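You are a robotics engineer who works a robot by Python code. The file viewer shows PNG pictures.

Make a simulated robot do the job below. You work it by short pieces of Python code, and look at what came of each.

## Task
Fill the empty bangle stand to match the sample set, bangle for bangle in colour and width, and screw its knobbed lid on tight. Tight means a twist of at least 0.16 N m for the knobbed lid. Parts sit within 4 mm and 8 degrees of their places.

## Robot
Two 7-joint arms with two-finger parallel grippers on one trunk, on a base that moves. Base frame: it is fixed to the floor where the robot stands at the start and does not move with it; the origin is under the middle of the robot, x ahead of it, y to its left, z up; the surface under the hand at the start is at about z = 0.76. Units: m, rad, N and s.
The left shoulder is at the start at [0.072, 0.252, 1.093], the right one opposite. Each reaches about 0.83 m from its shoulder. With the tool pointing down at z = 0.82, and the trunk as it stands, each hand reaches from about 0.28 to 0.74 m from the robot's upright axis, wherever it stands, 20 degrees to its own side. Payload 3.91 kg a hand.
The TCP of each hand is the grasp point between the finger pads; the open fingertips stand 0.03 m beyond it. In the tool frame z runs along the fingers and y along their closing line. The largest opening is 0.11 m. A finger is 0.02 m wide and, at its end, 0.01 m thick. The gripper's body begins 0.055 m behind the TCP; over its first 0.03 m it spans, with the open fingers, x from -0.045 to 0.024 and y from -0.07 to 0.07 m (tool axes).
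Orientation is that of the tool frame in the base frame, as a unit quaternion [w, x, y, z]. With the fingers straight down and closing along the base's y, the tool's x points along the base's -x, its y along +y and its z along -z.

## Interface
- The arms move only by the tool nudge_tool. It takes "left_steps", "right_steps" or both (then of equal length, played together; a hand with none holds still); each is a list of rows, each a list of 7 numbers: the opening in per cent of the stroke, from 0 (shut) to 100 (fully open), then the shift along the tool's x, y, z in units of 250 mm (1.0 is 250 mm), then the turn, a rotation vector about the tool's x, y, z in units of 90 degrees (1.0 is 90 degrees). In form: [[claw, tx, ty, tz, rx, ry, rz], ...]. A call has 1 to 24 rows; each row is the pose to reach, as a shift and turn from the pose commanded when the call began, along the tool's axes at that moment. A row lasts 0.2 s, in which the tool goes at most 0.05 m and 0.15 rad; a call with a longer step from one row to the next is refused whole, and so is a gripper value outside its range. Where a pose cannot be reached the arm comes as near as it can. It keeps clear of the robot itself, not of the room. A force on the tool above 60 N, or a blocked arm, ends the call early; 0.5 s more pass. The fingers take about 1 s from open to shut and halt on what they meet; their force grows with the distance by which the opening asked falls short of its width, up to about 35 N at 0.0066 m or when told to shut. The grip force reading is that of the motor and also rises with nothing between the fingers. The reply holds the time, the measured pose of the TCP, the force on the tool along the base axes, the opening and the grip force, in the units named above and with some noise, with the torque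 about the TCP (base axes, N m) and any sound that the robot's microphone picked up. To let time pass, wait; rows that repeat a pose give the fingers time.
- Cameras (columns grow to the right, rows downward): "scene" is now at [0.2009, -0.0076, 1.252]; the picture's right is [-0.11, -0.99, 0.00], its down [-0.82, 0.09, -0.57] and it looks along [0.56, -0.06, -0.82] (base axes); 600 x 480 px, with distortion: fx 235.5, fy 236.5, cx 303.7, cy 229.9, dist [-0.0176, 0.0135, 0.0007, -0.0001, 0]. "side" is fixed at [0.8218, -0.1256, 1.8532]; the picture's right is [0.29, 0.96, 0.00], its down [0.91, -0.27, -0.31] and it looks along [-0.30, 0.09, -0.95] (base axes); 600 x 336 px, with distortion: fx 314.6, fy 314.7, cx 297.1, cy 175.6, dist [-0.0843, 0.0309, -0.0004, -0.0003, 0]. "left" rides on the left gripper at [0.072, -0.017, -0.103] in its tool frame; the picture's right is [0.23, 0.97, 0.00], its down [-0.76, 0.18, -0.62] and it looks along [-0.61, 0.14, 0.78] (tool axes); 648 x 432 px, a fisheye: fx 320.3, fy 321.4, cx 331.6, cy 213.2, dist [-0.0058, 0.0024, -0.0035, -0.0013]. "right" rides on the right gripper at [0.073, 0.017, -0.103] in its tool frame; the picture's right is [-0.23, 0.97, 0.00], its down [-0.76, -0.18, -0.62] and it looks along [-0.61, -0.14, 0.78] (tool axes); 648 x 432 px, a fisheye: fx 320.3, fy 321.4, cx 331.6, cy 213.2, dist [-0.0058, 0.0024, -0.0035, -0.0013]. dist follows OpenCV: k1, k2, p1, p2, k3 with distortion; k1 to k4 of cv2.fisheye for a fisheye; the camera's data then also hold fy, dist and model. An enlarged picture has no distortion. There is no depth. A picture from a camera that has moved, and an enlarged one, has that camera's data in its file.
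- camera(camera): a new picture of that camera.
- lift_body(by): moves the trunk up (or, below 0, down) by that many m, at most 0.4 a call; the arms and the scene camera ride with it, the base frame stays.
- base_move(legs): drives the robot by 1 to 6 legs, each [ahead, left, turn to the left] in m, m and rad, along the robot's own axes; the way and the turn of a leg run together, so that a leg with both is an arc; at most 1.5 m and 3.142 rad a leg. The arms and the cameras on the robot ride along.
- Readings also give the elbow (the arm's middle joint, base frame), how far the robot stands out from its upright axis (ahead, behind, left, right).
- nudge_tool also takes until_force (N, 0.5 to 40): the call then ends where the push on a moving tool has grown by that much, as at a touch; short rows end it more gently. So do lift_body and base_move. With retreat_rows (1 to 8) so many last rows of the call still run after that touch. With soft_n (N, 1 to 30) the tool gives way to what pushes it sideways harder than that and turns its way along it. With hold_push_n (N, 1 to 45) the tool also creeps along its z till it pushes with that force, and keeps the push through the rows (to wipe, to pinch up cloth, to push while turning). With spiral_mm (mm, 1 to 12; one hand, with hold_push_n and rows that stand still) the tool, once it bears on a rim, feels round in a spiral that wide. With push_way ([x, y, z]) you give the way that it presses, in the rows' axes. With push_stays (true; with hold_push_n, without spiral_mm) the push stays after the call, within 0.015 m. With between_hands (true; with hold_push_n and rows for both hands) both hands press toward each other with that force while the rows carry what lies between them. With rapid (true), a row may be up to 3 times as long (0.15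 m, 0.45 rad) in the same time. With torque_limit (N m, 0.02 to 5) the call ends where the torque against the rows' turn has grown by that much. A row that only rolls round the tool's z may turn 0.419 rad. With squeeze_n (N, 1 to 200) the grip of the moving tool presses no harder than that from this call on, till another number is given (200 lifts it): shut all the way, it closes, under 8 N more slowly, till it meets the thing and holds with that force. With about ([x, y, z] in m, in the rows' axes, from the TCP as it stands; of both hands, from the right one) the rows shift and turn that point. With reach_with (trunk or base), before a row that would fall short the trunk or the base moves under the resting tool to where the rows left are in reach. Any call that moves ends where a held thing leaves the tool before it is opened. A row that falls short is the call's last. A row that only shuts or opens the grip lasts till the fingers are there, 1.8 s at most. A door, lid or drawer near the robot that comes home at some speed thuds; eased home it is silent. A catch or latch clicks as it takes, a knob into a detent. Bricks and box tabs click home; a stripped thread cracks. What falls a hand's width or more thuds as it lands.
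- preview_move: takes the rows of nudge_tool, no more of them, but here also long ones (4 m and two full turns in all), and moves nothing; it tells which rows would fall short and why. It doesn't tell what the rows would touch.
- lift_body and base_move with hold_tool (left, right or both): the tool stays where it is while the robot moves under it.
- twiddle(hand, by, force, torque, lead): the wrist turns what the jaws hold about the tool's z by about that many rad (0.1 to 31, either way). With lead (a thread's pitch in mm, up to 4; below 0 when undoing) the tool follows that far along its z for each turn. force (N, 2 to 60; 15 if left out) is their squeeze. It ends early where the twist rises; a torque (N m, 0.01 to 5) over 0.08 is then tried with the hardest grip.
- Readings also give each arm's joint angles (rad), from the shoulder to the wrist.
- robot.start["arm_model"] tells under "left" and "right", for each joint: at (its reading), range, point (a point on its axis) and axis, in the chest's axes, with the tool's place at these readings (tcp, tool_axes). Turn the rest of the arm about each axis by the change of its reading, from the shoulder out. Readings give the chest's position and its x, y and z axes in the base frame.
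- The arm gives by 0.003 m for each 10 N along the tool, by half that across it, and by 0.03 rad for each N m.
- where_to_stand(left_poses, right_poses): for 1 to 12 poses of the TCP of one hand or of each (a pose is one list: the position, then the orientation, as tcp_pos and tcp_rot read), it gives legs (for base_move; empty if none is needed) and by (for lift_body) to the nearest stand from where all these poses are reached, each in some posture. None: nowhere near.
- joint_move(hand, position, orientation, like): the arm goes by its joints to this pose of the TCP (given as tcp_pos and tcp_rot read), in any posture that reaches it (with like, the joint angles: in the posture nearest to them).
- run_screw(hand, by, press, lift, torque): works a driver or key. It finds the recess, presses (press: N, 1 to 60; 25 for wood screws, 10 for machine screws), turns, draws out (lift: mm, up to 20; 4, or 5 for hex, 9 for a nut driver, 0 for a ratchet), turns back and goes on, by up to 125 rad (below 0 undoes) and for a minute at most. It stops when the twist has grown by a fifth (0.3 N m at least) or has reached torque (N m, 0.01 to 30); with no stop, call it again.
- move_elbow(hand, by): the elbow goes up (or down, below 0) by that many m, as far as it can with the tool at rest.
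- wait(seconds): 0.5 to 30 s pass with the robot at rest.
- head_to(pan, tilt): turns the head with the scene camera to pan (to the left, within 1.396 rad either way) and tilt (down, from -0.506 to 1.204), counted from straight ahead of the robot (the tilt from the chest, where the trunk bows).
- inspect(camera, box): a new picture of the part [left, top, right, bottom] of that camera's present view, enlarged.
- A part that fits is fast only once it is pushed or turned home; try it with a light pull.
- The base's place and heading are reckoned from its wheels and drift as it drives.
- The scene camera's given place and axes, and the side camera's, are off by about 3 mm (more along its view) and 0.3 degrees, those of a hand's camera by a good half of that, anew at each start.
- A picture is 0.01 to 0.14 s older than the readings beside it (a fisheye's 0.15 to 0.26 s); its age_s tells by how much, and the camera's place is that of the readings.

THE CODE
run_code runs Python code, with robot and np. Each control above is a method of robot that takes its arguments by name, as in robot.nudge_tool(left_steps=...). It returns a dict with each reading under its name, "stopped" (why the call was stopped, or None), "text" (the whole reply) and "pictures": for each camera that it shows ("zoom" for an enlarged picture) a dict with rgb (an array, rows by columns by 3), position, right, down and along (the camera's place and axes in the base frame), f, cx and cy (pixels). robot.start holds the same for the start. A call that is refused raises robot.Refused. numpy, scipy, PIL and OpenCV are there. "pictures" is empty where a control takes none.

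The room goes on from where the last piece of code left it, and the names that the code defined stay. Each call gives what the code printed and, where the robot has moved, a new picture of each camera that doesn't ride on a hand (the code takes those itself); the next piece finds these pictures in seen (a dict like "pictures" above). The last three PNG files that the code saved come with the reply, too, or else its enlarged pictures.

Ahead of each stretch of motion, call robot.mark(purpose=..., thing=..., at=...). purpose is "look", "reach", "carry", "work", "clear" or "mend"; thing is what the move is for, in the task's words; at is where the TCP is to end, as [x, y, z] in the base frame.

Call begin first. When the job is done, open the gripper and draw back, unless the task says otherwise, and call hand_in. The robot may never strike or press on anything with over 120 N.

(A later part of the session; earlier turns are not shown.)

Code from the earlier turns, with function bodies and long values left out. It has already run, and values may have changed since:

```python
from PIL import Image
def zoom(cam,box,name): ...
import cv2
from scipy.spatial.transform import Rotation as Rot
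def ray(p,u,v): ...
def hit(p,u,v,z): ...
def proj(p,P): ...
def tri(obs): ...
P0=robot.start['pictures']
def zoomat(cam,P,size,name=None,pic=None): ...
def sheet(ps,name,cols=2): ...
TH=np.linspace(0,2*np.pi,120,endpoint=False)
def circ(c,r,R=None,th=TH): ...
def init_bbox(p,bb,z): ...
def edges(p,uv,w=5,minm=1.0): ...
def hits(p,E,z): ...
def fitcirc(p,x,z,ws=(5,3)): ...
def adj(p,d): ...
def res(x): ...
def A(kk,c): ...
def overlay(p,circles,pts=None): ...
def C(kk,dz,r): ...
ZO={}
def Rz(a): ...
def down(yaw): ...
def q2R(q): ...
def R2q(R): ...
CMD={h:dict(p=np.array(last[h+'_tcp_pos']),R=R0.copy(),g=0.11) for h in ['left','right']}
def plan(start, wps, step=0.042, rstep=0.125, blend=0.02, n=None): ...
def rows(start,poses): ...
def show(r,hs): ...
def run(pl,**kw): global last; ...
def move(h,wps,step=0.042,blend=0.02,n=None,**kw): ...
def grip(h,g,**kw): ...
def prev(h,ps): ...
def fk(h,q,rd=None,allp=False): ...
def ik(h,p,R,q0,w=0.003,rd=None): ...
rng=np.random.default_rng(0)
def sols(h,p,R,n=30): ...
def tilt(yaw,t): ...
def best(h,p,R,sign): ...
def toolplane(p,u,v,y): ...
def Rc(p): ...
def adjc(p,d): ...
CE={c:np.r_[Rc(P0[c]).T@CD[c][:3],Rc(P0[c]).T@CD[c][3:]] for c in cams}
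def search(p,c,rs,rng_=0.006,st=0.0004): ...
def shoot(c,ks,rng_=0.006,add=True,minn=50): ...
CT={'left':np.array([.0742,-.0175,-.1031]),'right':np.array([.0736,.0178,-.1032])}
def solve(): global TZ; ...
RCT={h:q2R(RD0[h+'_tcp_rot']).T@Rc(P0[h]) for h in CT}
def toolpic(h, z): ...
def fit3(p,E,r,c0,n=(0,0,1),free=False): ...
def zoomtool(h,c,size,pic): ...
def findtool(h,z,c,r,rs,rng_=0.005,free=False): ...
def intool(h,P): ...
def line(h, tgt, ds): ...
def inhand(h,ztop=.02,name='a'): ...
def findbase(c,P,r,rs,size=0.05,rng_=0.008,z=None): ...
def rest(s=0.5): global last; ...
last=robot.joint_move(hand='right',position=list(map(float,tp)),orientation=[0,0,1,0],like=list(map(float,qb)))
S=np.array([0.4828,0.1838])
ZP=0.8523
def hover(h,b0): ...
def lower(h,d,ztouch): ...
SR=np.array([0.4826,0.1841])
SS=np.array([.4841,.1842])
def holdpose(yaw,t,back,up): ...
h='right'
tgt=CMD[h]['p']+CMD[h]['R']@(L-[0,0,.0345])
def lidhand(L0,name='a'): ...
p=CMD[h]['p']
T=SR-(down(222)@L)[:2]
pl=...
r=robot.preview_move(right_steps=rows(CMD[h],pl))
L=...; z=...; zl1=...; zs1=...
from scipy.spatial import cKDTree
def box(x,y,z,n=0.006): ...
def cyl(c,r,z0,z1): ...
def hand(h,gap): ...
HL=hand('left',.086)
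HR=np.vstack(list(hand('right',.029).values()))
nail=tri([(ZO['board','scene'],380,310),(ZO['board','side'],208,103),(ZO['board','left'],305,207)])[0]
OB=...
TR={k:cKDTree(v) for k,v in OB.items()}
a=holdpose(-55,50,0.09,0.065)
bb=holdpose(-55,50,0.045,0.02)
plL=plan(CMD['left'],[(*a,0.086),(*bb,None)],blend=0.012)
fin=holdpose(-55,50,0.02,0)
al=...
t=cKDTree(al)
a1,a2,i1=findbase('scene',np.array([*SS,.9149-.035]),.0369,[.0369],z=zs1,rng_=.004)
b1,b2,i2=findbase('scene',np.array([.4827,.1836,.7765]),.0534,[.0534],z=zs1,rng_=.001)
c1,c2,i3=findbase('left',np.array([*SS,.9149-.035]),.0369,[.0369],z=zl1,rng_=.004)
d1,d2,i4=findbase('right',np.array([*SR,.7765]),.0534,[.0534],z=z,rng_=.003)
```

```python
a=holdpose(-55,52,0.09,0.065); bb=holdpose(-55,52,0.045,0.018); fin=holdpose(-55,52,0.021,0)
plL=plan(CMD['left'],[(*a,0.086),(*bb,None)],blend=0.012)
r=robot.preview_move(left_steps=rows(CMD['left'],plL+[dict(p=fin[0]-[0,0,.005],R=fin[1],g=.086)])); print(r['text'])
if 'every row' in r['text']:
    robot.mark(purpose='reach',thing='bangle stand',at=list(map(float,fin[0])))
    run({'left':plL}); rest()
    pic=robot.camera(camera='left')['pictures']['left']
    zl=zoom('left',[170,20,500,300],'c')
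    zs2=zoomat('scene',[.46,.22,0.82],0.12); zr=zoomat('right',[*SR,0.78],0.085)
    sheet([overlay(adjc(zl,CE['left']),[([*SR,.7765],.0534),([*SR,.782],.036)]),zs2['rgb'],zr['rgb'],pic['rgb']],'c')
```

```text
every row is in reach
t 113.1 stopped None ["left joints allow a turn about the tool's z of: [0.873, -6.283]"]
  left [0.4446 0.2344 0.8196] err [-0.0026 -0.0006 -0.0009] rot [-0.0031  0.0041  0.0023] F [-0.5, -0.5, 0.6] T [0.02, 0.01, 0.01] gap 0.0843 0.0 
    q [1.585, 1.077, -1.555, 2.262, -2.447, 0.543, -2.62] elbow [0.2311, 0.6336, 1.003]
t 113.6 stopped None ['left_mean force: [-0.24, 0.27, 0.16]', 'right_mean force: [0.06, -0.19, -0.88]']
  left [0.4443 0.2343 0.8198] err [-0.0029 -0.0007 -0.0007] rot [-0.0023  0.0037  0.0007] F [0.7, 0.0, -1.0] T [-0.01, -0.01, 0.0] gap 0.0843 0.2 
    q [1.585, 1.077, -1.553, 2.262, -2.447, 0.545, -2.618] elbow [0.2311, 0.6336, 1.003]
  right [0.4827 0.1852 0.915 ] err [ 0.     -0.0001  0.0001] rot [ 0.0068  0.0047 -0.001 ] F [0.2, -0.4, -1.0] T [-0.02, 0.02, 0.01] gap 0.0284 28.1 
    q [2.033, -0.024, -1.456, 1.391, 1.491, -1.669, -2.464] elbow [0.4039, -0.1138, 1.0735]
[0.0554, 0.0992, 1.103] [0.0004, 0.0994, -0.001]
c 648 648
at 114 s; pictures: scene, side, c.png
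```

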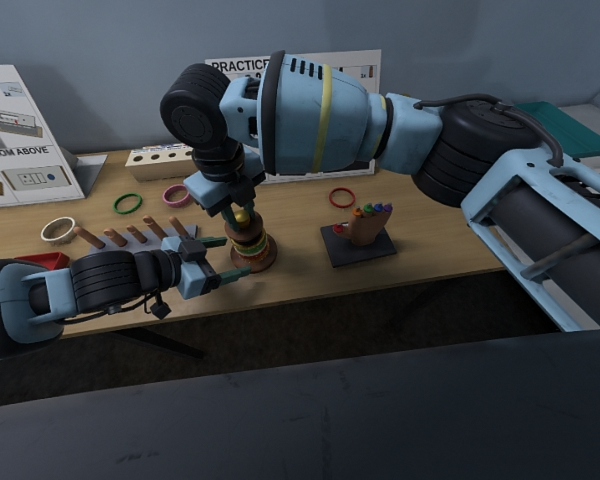

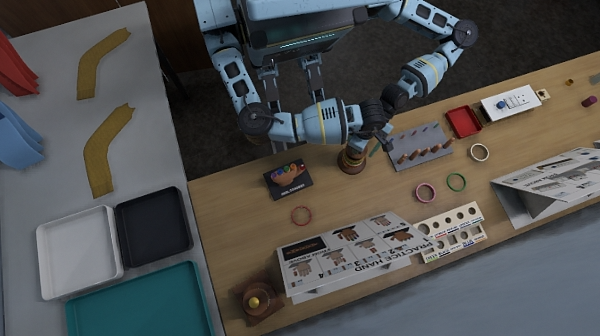

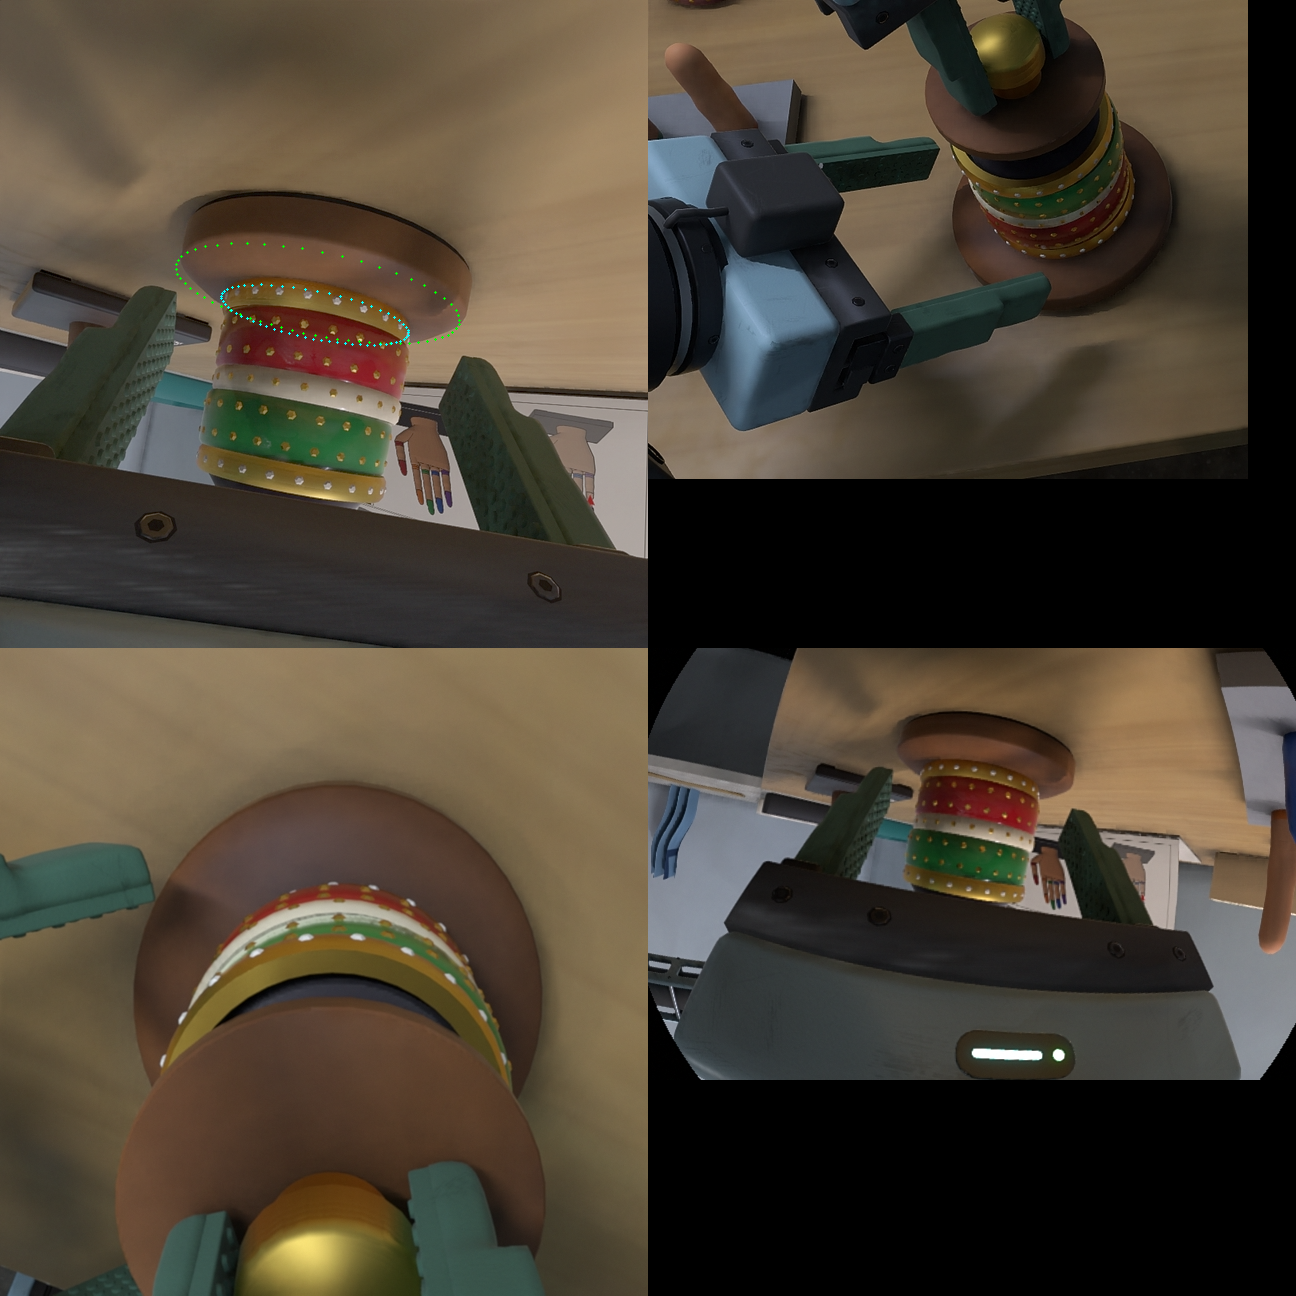

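```python
h='left'
CMD[h]['p']=np.array(last[h+'_tcp_pos']); CMD[h]['R']=q2R(last[h+'_tcp_rot']); CMD[h]['g']=0.084
pf=fin[0]+0.0008*fin[1][:,1]
move(h,[(pf+[0,0,.003],fin[1],None)],step=0.012)
if np.linalg.norm(last[h+'_ft_force'])<5 and not last['stopped']:
    robot.mark(purpose='work',thing='bangle stand',at=list(map(float,pf)))
    way=list(map(float,CMD[h]['R'].T@[0,0,-1]))
    run({h:[dict(CMD[h])]*3},hold_push_n=18,push_way=way,push_stays=True); print(last['text'][-400:])
    rest()
zl=zoom('left',[170,20,500,300],'c')
zs2=zoomat('scene',[*S,0.835],0.085); L,z=lidhand(L,'c')
a1,a2,i1=findbase('scene',np.array([*SS,last['right_tcp_pos'][2]-.035]),.0369,[.0369],z=zs2,rng_=.004)
b1,b2,i2=findbase('scene',np.array([.4827,.1836,.7765]),.0534,[.0534],z=zs2,rng_=.002)
d1,d2,i4=findbase('right',np.array([*SR,.7765]),.0534,[.0534],z=z,rng_=.003)
sheet([zl['rgb'],i2,i4,zoomat('side',[.45,.23,.92],.13)['rgb']],'c')
```

```text
t 114.7 stopped None ["left joints allow a turn about the tool's z of: [0.873, -6.283]"]
  left [0.4628 0.2172 0.8067] err [0.0012 0.0014 0.0012] rot [ 0.002   0.0004 -0.0018] F [0.7, 0.0, 1.1] T [0.01, -0.01, 0.0] gap 0.0843 0.0 
    q [1.569, 0.988, -1.546, 2.185, -2.471, 0.555, -2.611] elbow [0.2517, 0.6127, 0.9908]
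t 115.5 stopped None ['left_mean force: [-2.77, 1.36, 9.05]', 'left_still pressing with: 18', 'right_mean force: [-0.24, 0.32, -0.95]', "left joints allow a turn about the tool's z of: [0.873, -6.283]"]
  left [0.461  0.2162 0.8026] err [-0.0006  0.0004 -0.0029] rot [-0.0094 -0.0118 -0.0062] F [-5.1, 2.4, 17.4] T [-0.16, -0.09, -0.02] gap 0.0851 3.3 
    q [1.546, 0.99, -1.543, 2.176, -2.496, 0.529, -2.611] elbow [0.2466, 0.615, 0.9847]
.464]
right_elbow: [0.4039, -0.1138, 1.0735]
left joints allow a turn about the tool's z of: [0.873, -6.283]
trunk travel left (down, up): [-0.357, 0.157]
robot x, y, heading: [0.0003, 0.0995, -0.001]
stands out: [0.573, 0.305, 0.578, 0.308]
chest position: [0.0541, 0.1002, 1.1033]
chest axes: [[0.8646, 0.0009, -0.5024], [-0.001, 1.0, 0.0], [0.5024, 0.0005, 0.8646]]
head pan, tilt: [-0.106, 0.967]
t 116.0 stopped None ['left_mean force: [-5.17, 2.54, 17.84]', 'left_still pressing with: 18', 'right_mean force: [-0.2, -0.07, -0.56]']
  left [0.461  0.2162 0.8025] err [-0.0006  0.0004 -0.003 ] rot [-0.0114 -0.0117 -0.0078] F [-6.6, 2.0, 19.1] T [-0.16, -0.1, -0.02] gap 0.0852 3.4 
    q [1.545, 0.99, -1.541, 2.175, -2.499, 0.525, -2.611] elbow [0.2466, 0.615, 0.9847]
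  right [0.4803 0.1842 0.9154] err [-0.0024 -0.0011  0.0005] rot [ 0.0068  0.0047 -0.001 ] F [0.1, -0.1, -0.3] T [0.0, 0.02, 0.01] gap 0.0284 28.1 
    q [2.033, -0.024, -1.456, 1.391, 1.491, -1.669, -2.464] elbow [0.4039, -0.1138, 1.0735]
[0.0537, 0.1002, 1.1033] [0.0003, 0.0995, -0.001]
   fit [0.001  0.0007 0.0337] sd 0.22 79
  free [ 0.0008  0.0007  0.0346 -0.0223 -0.0154]
scene at z 0.8804 [0.4807 0.1843 0.0369] free z [0.481  0.1844 0.88  ] sd 0.16 90 cam [0.1994 0.0924 1.2526]
scene at z 0.7765 [0.4825 0.1837 0.0534] free z [0.4827 0.1838 0.7762] sd 0.13 53 cam [0.1994 0.0924 1.2526]
right at z 0.7765 [0.4828 0.1863 0.053 ] free z [0.4824 0.186  0.7748] sd 0.12 62 cam [0.5452 0.2216 1.018 ]
c 648 648
at 116 s; pictures: scene, side, c.png
```

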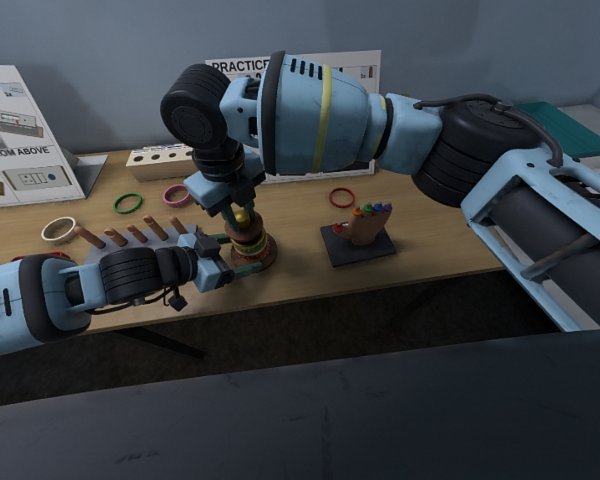

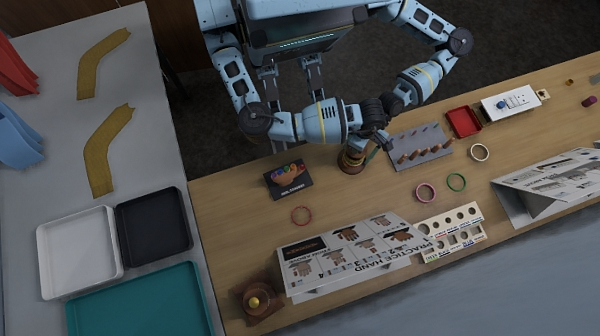

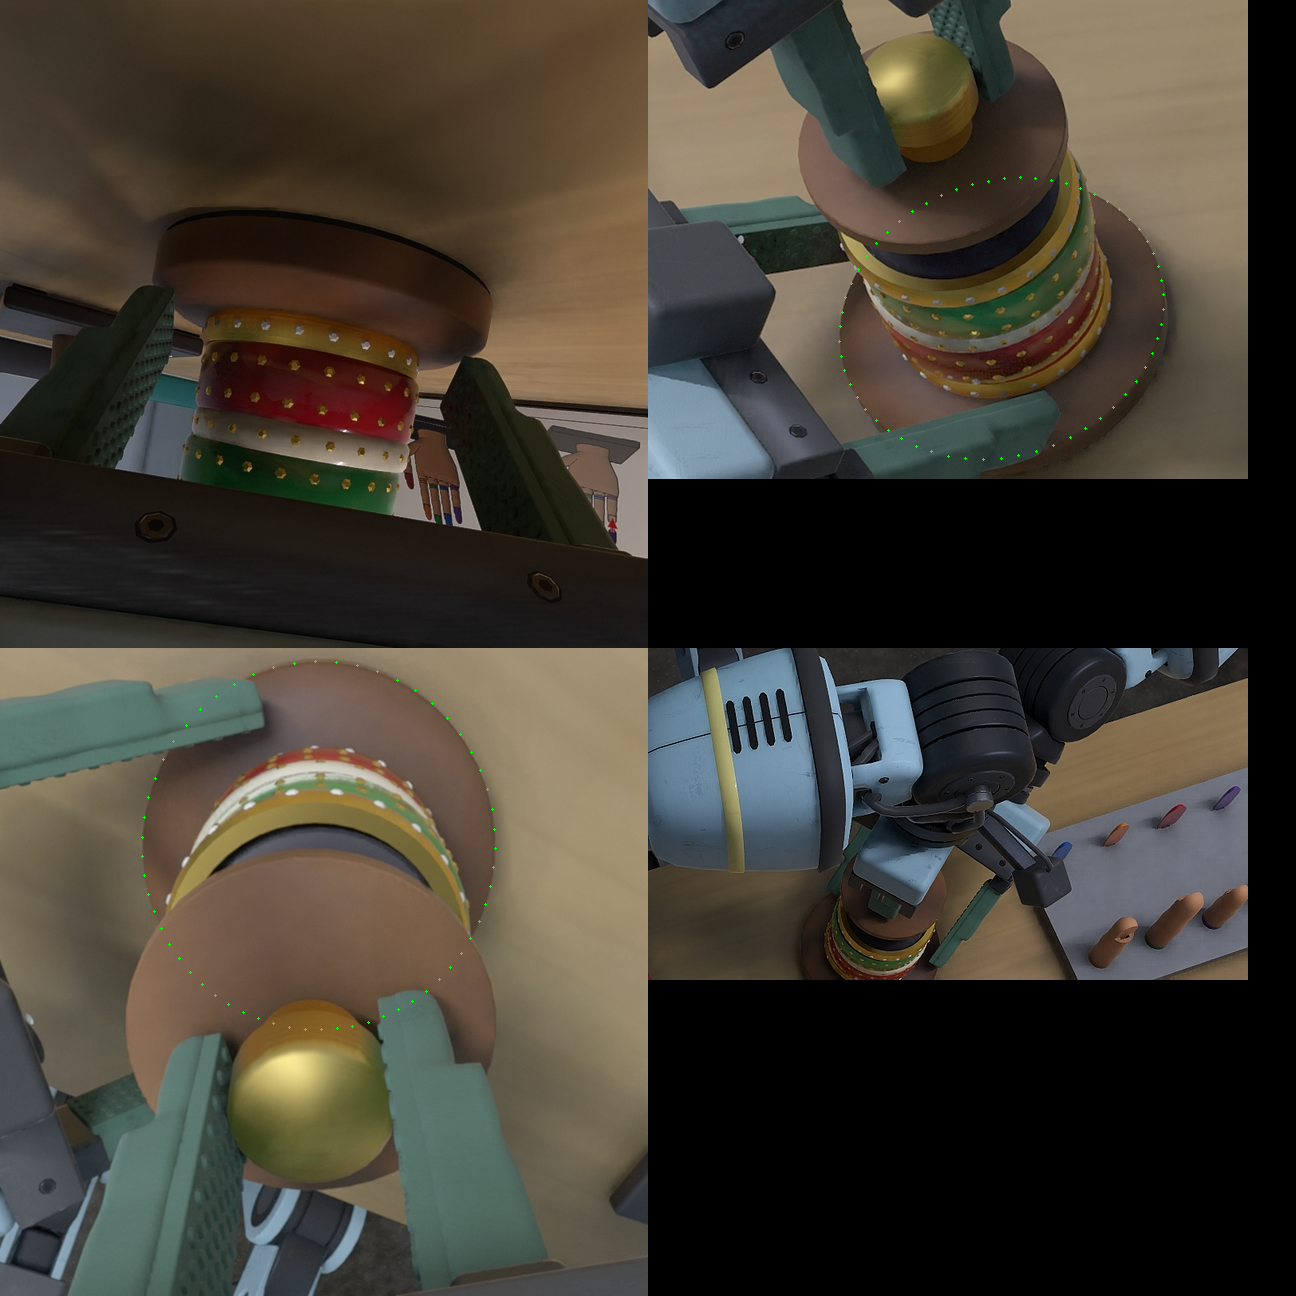

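```python
h='right'
CMD[h]['p']=np.array(last[h+'_tcp_pos']); CMD[h]['R']=q2R(last[h+'_tcp_rot'])
tgt=CMD[h]['p']+[.0021,.0004,0]
pl=line(h,tgt,[.002,.002,.002]+[.0015]*12)
for x in pl: x['R']=down(222)
robot.mark(purpose='carry',thing='knobbed lid',at=[float(tgt[0]),float(tgt[1]),0.898])
run({h:pl},until_force=4)
zs2=zoomat('scene',[*S,0.835],0.085,'a')
a1,a2,i1=findbase('scene',np.array([*SS,last['right_tcp_pos'][2]-.035]),.0369,[.0369],z=zs2,rng_=.004)
```

```text
t 119.0 stopped stopped in row 12 (right hand): the force on the tool changed by as much as was asked; the commanded pose now lies on the row's line, as far along as the tool got ['left_still pressing with: 18', "right joints allow a turn about the tool's z of: [5.585, -0.524]"]
  right [0.4842 0.1851 0.896 ] err [0.0018 0.0005 0.0046] rot [-0.0086 -0.0055 -0.0029] F [0.8, 0.0, -1.3] T [-0.02, -0.02, -0.01] gap 0.0284 28.1 
    q [2.011, -0.033, -1.48, 1.377, 1.459, -1.651, -2.471] elbow [0.4022, -0.108, 1.0681]
scene at z 0.861 [0.485  0.1843 0.037 ] free z [0.484  0.184  0.8624] sd 0.13 84 cam [0.1998 0.0924 1.2525]
at 119 s; pictures: scene, side, a.png
```

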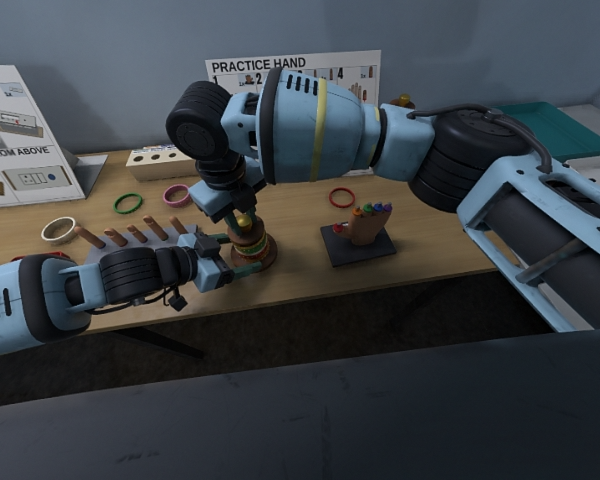

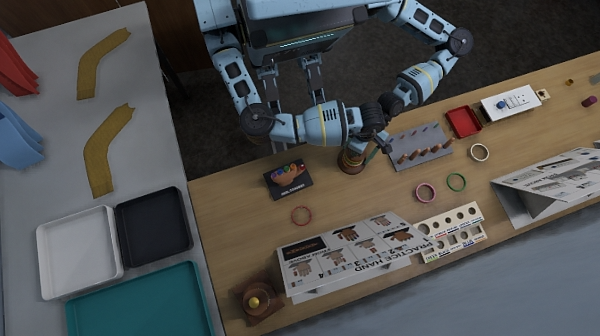

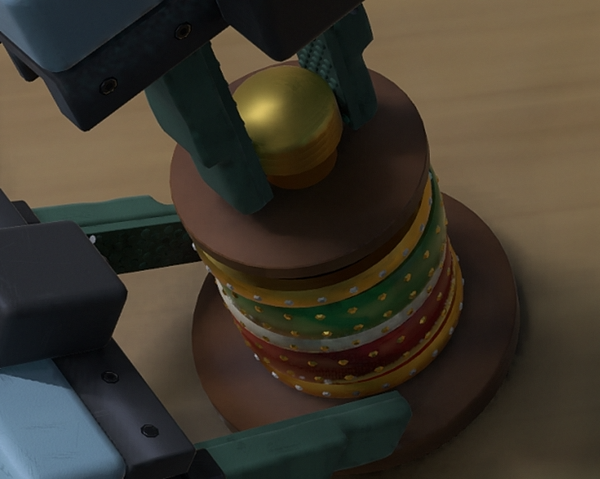

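```python
robot.mark(purpose='work',thing='knobbed lid',at=[float(CMD[h]['p'][0]),float(CMD[h]['p'][1]),0.893])
c=CMD[h]; Rlev=Rot.from_rotvec([.006,.004,0]).as_matrix()@c['R']; plev=c['p']+[-.0005,-.0003,0]
angs=np.r_[0,np.cumsum([.12]+[.24]*22)]
pl=[dict(p=plev,R=Rlev@Rot.from_rotvec([0,0,a_]).as_matrix(),g=0) for a_ in angs]
def yaw_now(): 
    R=q2R(last['right_tcp_rot']); return np.degrees(np.arctan2(-R[1,0],-R[0,0])),R[:,2]
def rep():
    print({k:last[k] for k in last if k in('t','stopped','right_tcp_pos','right_ft_force','right_wrist_torque','right_finger_gap','right_finger_force','left_ft_force','left_wrist_torque','left_tcp_pos','right_joint angles') or k not in robot.start},yaw_now())
last=robot.nudge_tool(right_steps=rows(c,pl),hold_push_n=4,torque_limit=0.10,squeeze_n=15); rep()
zs2=zoomat('scene',[*S,0.835],0.085,'a')
a1,a2,i1=findbase('scene',np.array([*SS,last['right_tcp_pos'][2]-.035]),.0369,[.0369],z=zs2,rng_=.004)
```

```text
{'stopped': 'stopped in row 2 (right hand): the torque grew by the amount asked; the commanded pose is now the measured one', 't': 119.8, 'left_tcp_pos': [0.4611, 0.2162, 0.8025], 'left_ft_force': [-5.5, 2.2, 19.1], 'left_still pressing with': 18, 'left_wrist_torque': [-0.14, -0.05, -0.03], 'right_tcp_pos': [0.4842, 0.185, 0.896], 'right_ft_force': [1.2, -0.5, -2.0], 'right_wrist_torque': [0.02, 0.0, -0.03], 'right_finger_gap': 0.0287, 'right_finger_force': 15.1, 'right_joint angles': [2.005, -0.03, -1.475, 1.382, 1.456, -1.649, -2.47], "right joints allow a turn about the tool's z of": [5.585, -0.524], 'stopped in row 2 (right hand)': 'the torque grew by the amount asked; the commanded pose is now the measured one'} (np.float64(-138.05587636189335), array([ 0.007 , -0.0016, -1.    ]))
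scene at z 0.861 [0.4849 0.1843 0.037 ] free z [0.484  0.184  0.8623] sd 0.12 81 cam [0.1998 0.0924 1.2524]
at 120 s; pictures: scene, side, a.png
```

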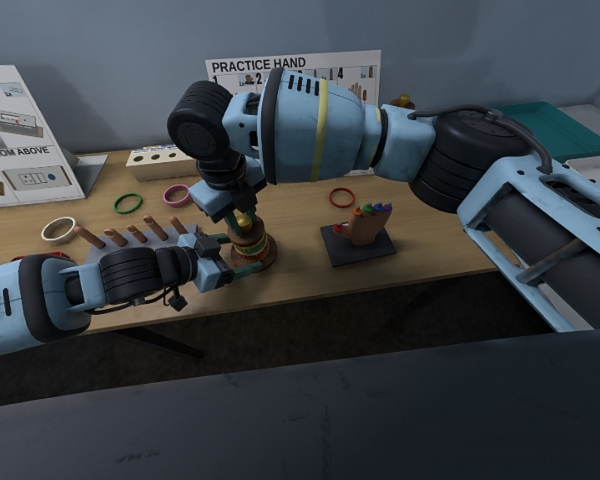

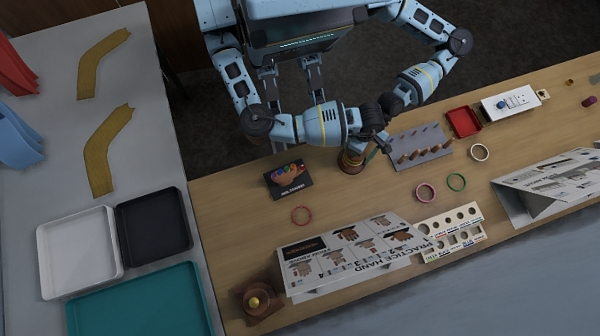

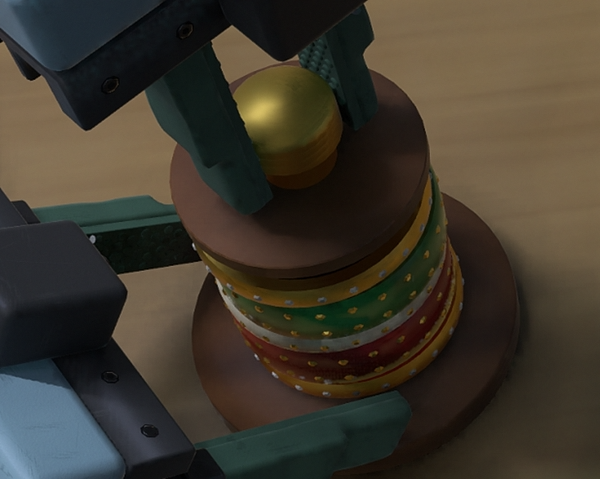

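```python
angs=np.cumsum([.08,.16]+[.235]*22)
last=robot.nudge_tool(right_steps=[[0,0,0,0,0,0,float(a_/(np.pi/2))] for a_ in angs],hold_push_n=4,torque_limit=0.13); rep()
zs2=zoomat('scene',[*S,0.835],0.085,'a')
a1,a2,i1=findbase('scene',np.array([*SS,last['right_tcp_pos'][2]-.035]),.0369,[.0369],z=zs2,rng_=.004)
zl=zoom('left',[170,20,500,300],'c')
```

```text
{'stopped': None, 't': 125.1, 'left_tcp_pos': [0.4612, 0.2162, 0.8025], 'left_ft_force': [-5.1, 2.7, 17.7], 'left_still pressing with': 18, 'left_wrist_torque': [-0.16, -0.07, -0.03], 'right_tcp_pos': [0.4843, 0.1851, 0.8961], 'right_ft_force': [-1.8, -0.4, 3.0], 'right_wrist_torque': [-0.04, 0.05, -0.02], 'right_finger_gap': 0.0287, 'right_finger_force': 15.2, 'right_joint angles': [1.644, -0.155, -1.009, 1.375, 0.935, -2.032, 2.784], "right joints allow a turn about the tool's z of": [0.175, -5.934]} (np.float64(-88.05612600307047), array([ 0.0058, -0.0056, -1.    ]))
scene at z 0.8611 [0.4842 0.1841 0.0369] free z [0.484  0.184  0.8615] sd 0.12 90 cam [0.1993 0.0924 1.2526]
at 125 s; pictures: scene, side, a.png, c.png
```

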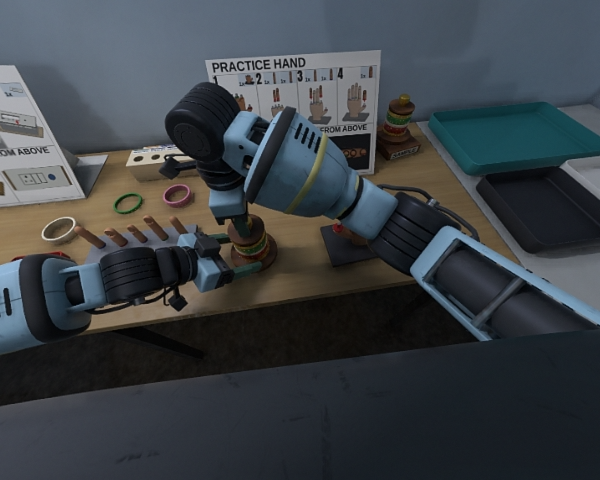

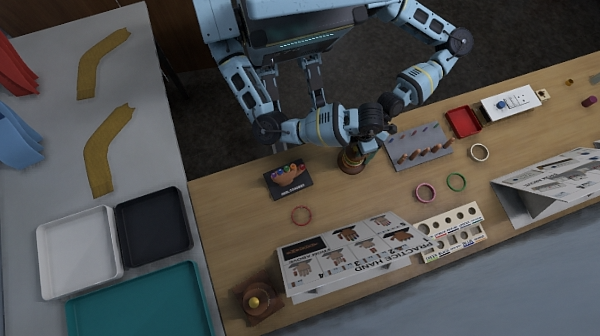

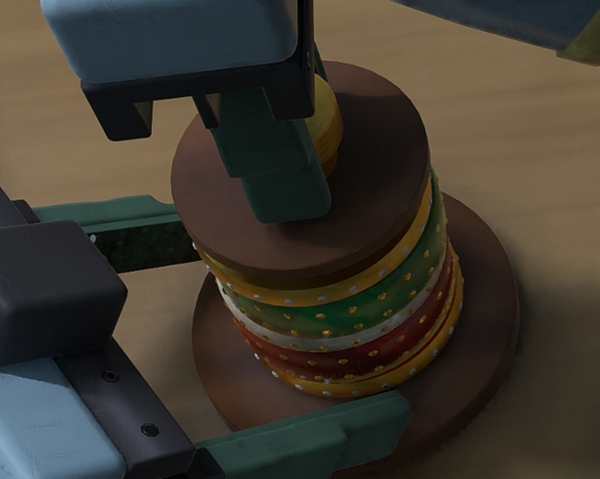

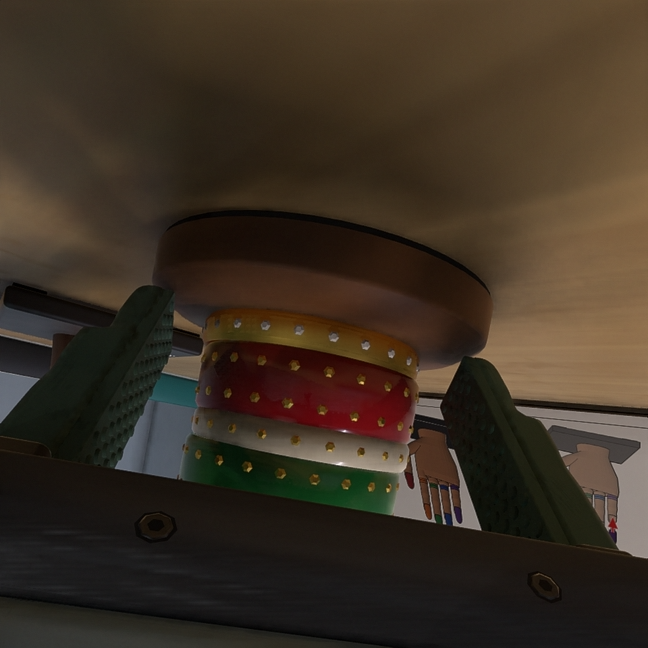

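```python
print(last['right_elbow']); P,RR,pts=fk('right',last['right_joint angles'],allp=True); print(pts)
pegs=np.array([[.4898,-.11,.8904],[.4837,-.0641,.9029],[.482,-.042,.898],[.4772,-.0084,.8537]])
for s in np.linspace(0,1,6):
    q=pts[3]*(1-s)+pts[5]*s; print(round(s,1),q,np.linalg.norm(pegs-q,axis=1).min())
zt=zoomat('scene',[.48,-.07,.80],.12); p=adjc(zt,CE['scene']); im=overlay(p,[])
old=dict(ZO['hand','scene']); 
for k_ in ['position','right','down','along']: old[k_]=P0['scene'][k_]
old=adjc(old,CE['scene'])
for u in [(120,200),(166,417),(529,338)]:
    X=hit(old,*u,.772)+[0,.0015,0]; v=proj(p,X)[0]; cv2.circle(im,(int(v[0]),int(v[1])),3,(255,0,0),-1)
Image.fromarray(im).save('a.png')
```

```text
[0.3728, -0.0737, 0.965]
[[ 0.0711 -0.0818  1.0933]
 [ 0.0711 -0.1518  1.0933]
 [ 0.1598 -0.1363  1.0501]
 [ 0.3702 -0.075   0.9656]
 [ 0.4237  0.0082  0.9932]
 [ 0.4834  0.1859  1.0855]
 [ 0.4836  0.1856  1.0305]]
0.0 [ 0.3702 -0.075   0.9656] 0.13014221715851268
0.2 [ 0.3928 -0.0228  0.9896] 0.12925999908718908
0.4 [0.4155 0.0294 1.0136] 0.15124063238097696
0.6 [0.4381 0.0815 1.0375] 0.19147159123434895
0.8 [0.4607 0.1337 1.0615] 0.2409794004981907
1.0 [0.4834 0.1859 1.0855] 0.2951318900541913
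at 125 s; pictures: a.png
```

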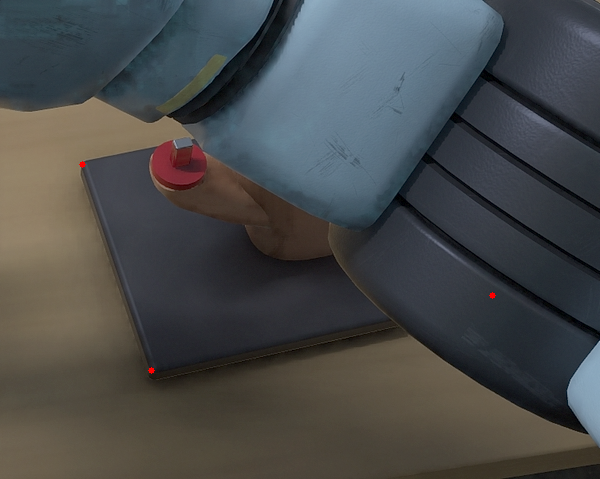

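```python
def windback(tot):
    v=np.array([.15,.3]+[.4]*int(np.ceil((tot-.8)/.4))+[.25,.1]); an=np.cumsum(v)*tot/v.sum()
    g=0.040/0.11*100
    return robot.nudge_tool(right_steps=[[g,0,0,0,0,0,0]]+[[g,0,0,0,0,0,float(-a_/(np.pi/2))] for a_ in an])
last=windback(5.2); rep(); print(last['right_elbow'])
L,z=lidhand([0,0,.0345],'c')
zs2=zoomat('scene',[*S,0.835],0.085,'a')
a1,a2,i1=findbase('scene',np.array([*SS,.861]),.0369,[.0369],z=zs2,rng_=.004)
```

```text
{'stopped': None, 't': 129.6, 'left_tcp_pos': [0.4613, 0.2161, 0.8025], 'left_ft_force': [-5.2, 2.6, 18.3], 'left_still pressing with': 18, 'left_wrist_torque': [-0.15, -0.08, -0.03], 'right_tcp_pos': [0.486, 0.1847, 0.8937], 'right_ft_force': [-0.4, 0.3, 0.5], 'right_wrist_torque': [-0.01, -0.01, 0.0], 'right_finger_gap': 0.0398, 'right_finger_force': 0.0, 'right_joint angles': [2.035, -0.028, -1.515, 1.375, 1.489, -1.614, -2.264], "right joints allow a turn about the tool's z of": [5.411, -0.698]} (np.float64(-149.98103518266774), array([ 0.0088, -0.0018, -1.    ]))
[0.4028, -0.1132, 1.0717]
   fit [-0.0008  0.0007  0.0333] sd 0.15 93
  free [-0.0009  0.0007  0.0337 -0.0081 -0.0042]
scene at z 0.861 [0.4843 0.1841 0.0369] free z [0.484  0.184  0.8614] sd 0.12 88 cam [0.2    0.0924 1.2514]
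at 130 s; pictures: scene, side, c.png, a.png
```

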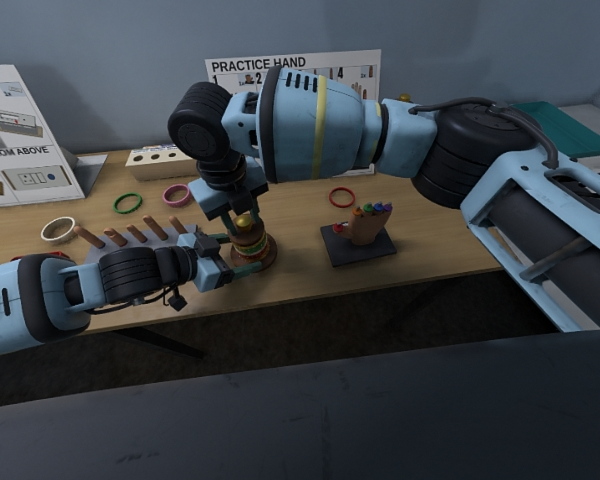

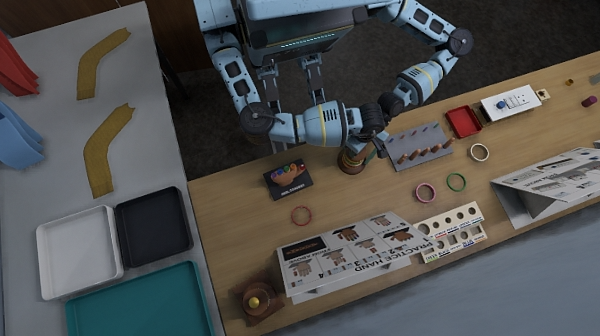

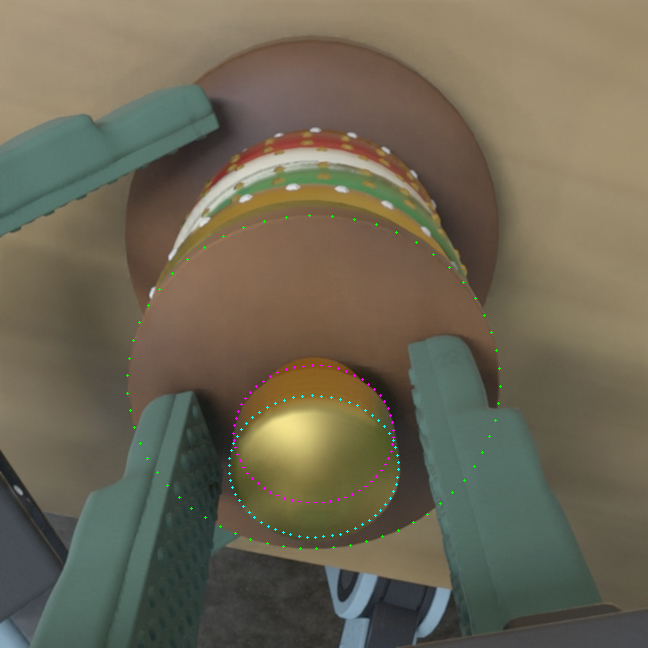

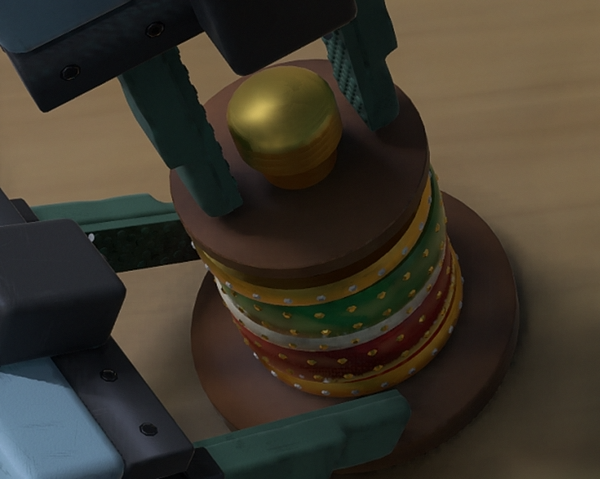

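```python
def stroke(L,tot=5.0):
    global last
    sh=[float(v) for v in (L-[0,.0003,.0345])/0.25]
    last=robot.nudge_tool(right_steps=[[0.040/0.11*100,*sh,0,0,0],[0,*sh,0,0,0]],squeeze_n=15); rep()
    v=np.array([.08,.16]+[.22]*22); an=np.cumsum(v)*tot/v.sum()
    last=robot.nudge_tool(right_steps=[[0,0,0,0,0,0,float(a_/(np.pi/2))] for a_ in an],hold_push_n=3,torque_limit=0.13); rep()
stroke(L)
zs2=zoomat('scene',[*S,0.835],0.085,'a')
a1,a2,i1=findbase('scene',np.array([*SS,.861]),.0369,[.0369],z=zs2,rng_=.004)
zl=zoom('left',[170,20,500,300],'c')
```

```text
{'stopped': None, 't': 130.7, 'left_tcp_pos': [0.4613, 0.2161, 0.8024], 'left_ft_force': [-4.5, 2.9, 19.0], 'left_still pressing with': 18, 'left_wrist_torque': [-0.16, -0.09, 0.0], 'right_tcp_pos': [0.4851, 0.1855, 0.8944], 'right_ft_force': [-1.2, 0.7, 0.2], 'right_wrist_torque': [0.0, 0.09, -0.03], 'right_finger_gap': 0.0288, 'right_finger_force': 12.5, 'right_joint angles': [2.035, -0.026, -1.511, 1.377, 1.492, -1.616, -2.265], "right joints allow a turn about the tool's z of": [5.411, -0.698]} (np.float64(-149.98205802014286), array([ 0.0039,  0.001 , -1.    ]))
{'stopped': None, 't': 136.0, 'left_tcp_pos': [0.4613, 0.2161, 0.8024], 'left_ft_force': [-2.3, 1.3, 18.6], 'left_still pressing with': 18, 'left_wrist_torque': [-0.18, -0.11, -0.1], 'right_tcp_pos': [0.4834, 0.1841, 0.8936], 'right_ft_force': [-5.0, 0.0, 2.7], 'right_wrist_torque': [-0.01, 0.05, 0.02], 'right_finger_gap': 0.0288, 'right_finger_force': 12.2, 'right_joint angles': [1.702, -0.124, -1.086, 1.374, 1.035, -1.974, 2.621], "right joints allow a turn about the tool's z of": [0.349, -5.585]} (np.float64(-76.51392679362093), array([ 0.0007, -0.0056, -1.    ]))
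scene at z 0.861 [0.4838 0.1839 0.0368] free z [0.4845 0.1841 0.8601] sd 0.15 78 cam [0.1995 0.0924 1.2515]
at 136 s; pictures: scene, side, a.png, c.png
```

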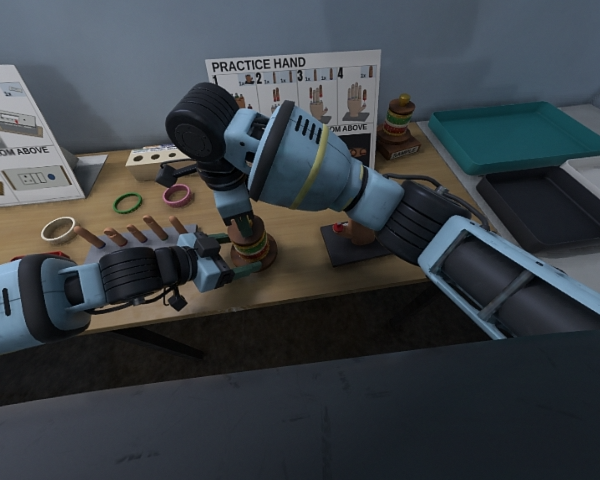

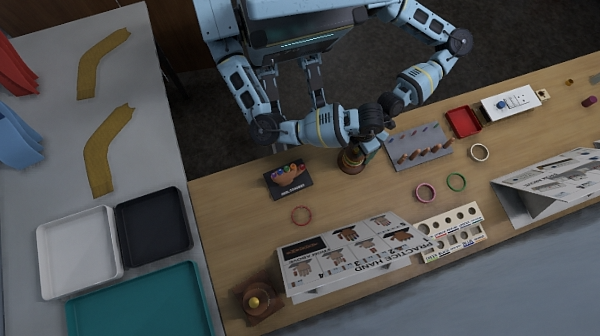

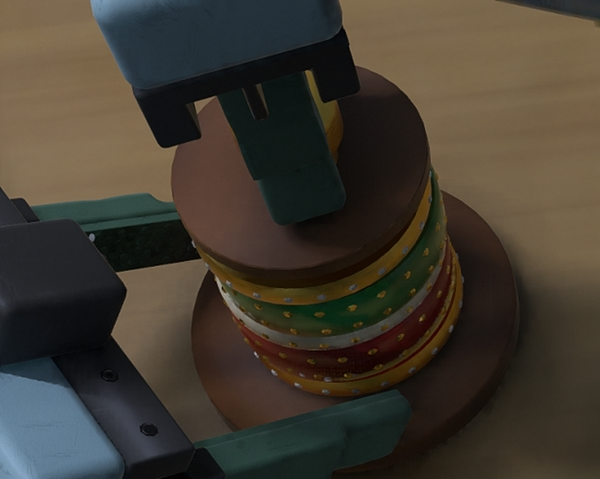

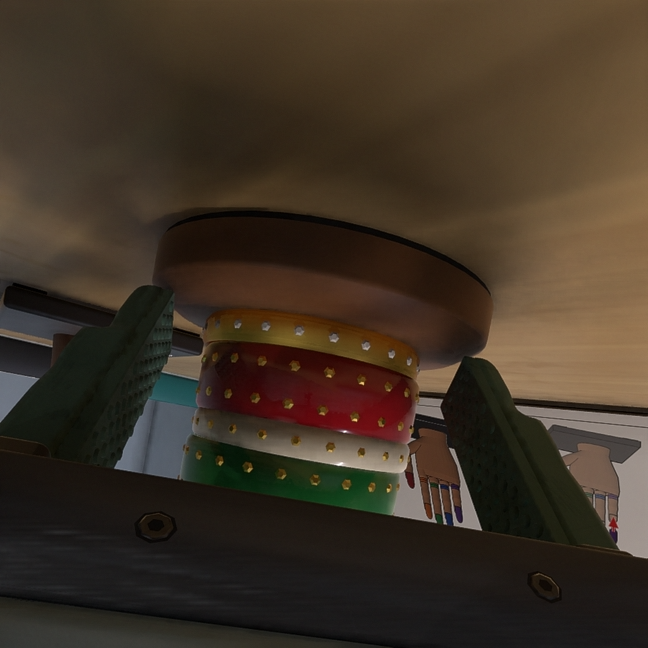

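```python
def lidgap():
    zs2=zoomat('scene',[*S,0.835],0.085,'a')
    a1,a2,i1=findbase('scene',np.array([*SS,.86]),.0369,[.0369],z=zs2,rng_=.003)
    print('lid top over post top, mm',round((0.86+(a1[0]-.4841)/0.725-.8523)*1000,2))
last=windback(5.0); rep()
L,z=lidhand([0,0,.034],'c')
if np.abs(L-[0,0,.0345]).max()<0.003: stroke(L)
lidgap()
```

```text
{'stopped': None, 't': 140.2, 'left_tcp_pos': [0.4614, 0.2161, 0.8024], 'left_ft_force': [-3.7, 2.6, 17.3], 'left_still pressing with': 18, 'left_wrist_torque': [-0.21, -0.09, -0.08], 'right_tcp_pos': [0.4847, 0.1833, 0.8929], 'right_ft_force': [-0.6, 0.1, 0.0], 'right_wrist_torque': [0.01, 0.0, 0.01], 'right_finger_gap': 0.0398, 'right_finger_force': 0.0, 'right_joint angles': [2.025, -0.028, -1.506, 1.379, 1.475, -1.623, -2.262], "right joints allow a turn about the tool's z of": [5.411, -0.698]} (np.float64(-149.98078168489124), array([ 0.0093, -0.0037, -1.    ]))
   fit [-0.0006  0.0001  0.033 ] sd 0.15 90
  free [-0.0006  0.      0.0332 -0.0053 -0.0022]
{'stopped': None, 't': 141.2, 'left_tcp_pos': [0.4614, 0.2161, 0.8024], 'left_ft_force': [-3.8, 1.6, 18.8], 'left_still pressing with': 18, 'left_wrist_torque': [-0.25, -0.15, -0.07], 'right_tcp_pos': [0.4838, 0.185, 0.8947], 'right_ft_force': [-1.0, 3.3, 0.3], 'right_wrist_torque': [0.06, 0.05, -0.04], 'right_finger_gap': 0.0288, 'right_finger_force': 11.8, 'right_joint angles': [2.026, -0.024, -1.503, 1.382, 1.478, -1.625, -2.262], "right joints allow a turn about the tool's z of": [5.411, -0.698]} (np.float64(-149.9813459997841), array([ 0.0082,  0.0001, -1.    ]))
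{'stopped': None, 't': 146.5, 'left_tcp_pos': [0.4615, 0.2161, 0.8023], 'left_ft_force': [-3.8, 1.8, 17.9], 'left_still pressing with': 18, 'left_wrist_torque': [-0.24, -0.11, -0.08], 'right_tcp_pos': [0.4841, 0.1854, 0.8947], 'right_ft_force': [-2.5, 2.6, 1.8], 'right_wrist_torque': [0.05, 0.07, 0.01], 'right_finger_gap': 0.0287, 'right_finger_force': 12.0, 'right_joint angles': [1.676, -0.134, -1.052, 1.377, 0.995, -1.997, 2.611], "right joints allow a turn about the tool's z of": [0.349, -5.585]} (np.float64(-76.76485891081555), array([-0.0012, -0.0016, -1.    ]))
scene at z 0.86 [0.4841 0.1837 0.0368] free z [0.4849 0.1839 0.8589] sd 0.16 74 cam [0.2001 0.0926 1.2511]
lid top over post top, mm 7.71
at 146 s; pictures: scene, side, c.png, a.png
```

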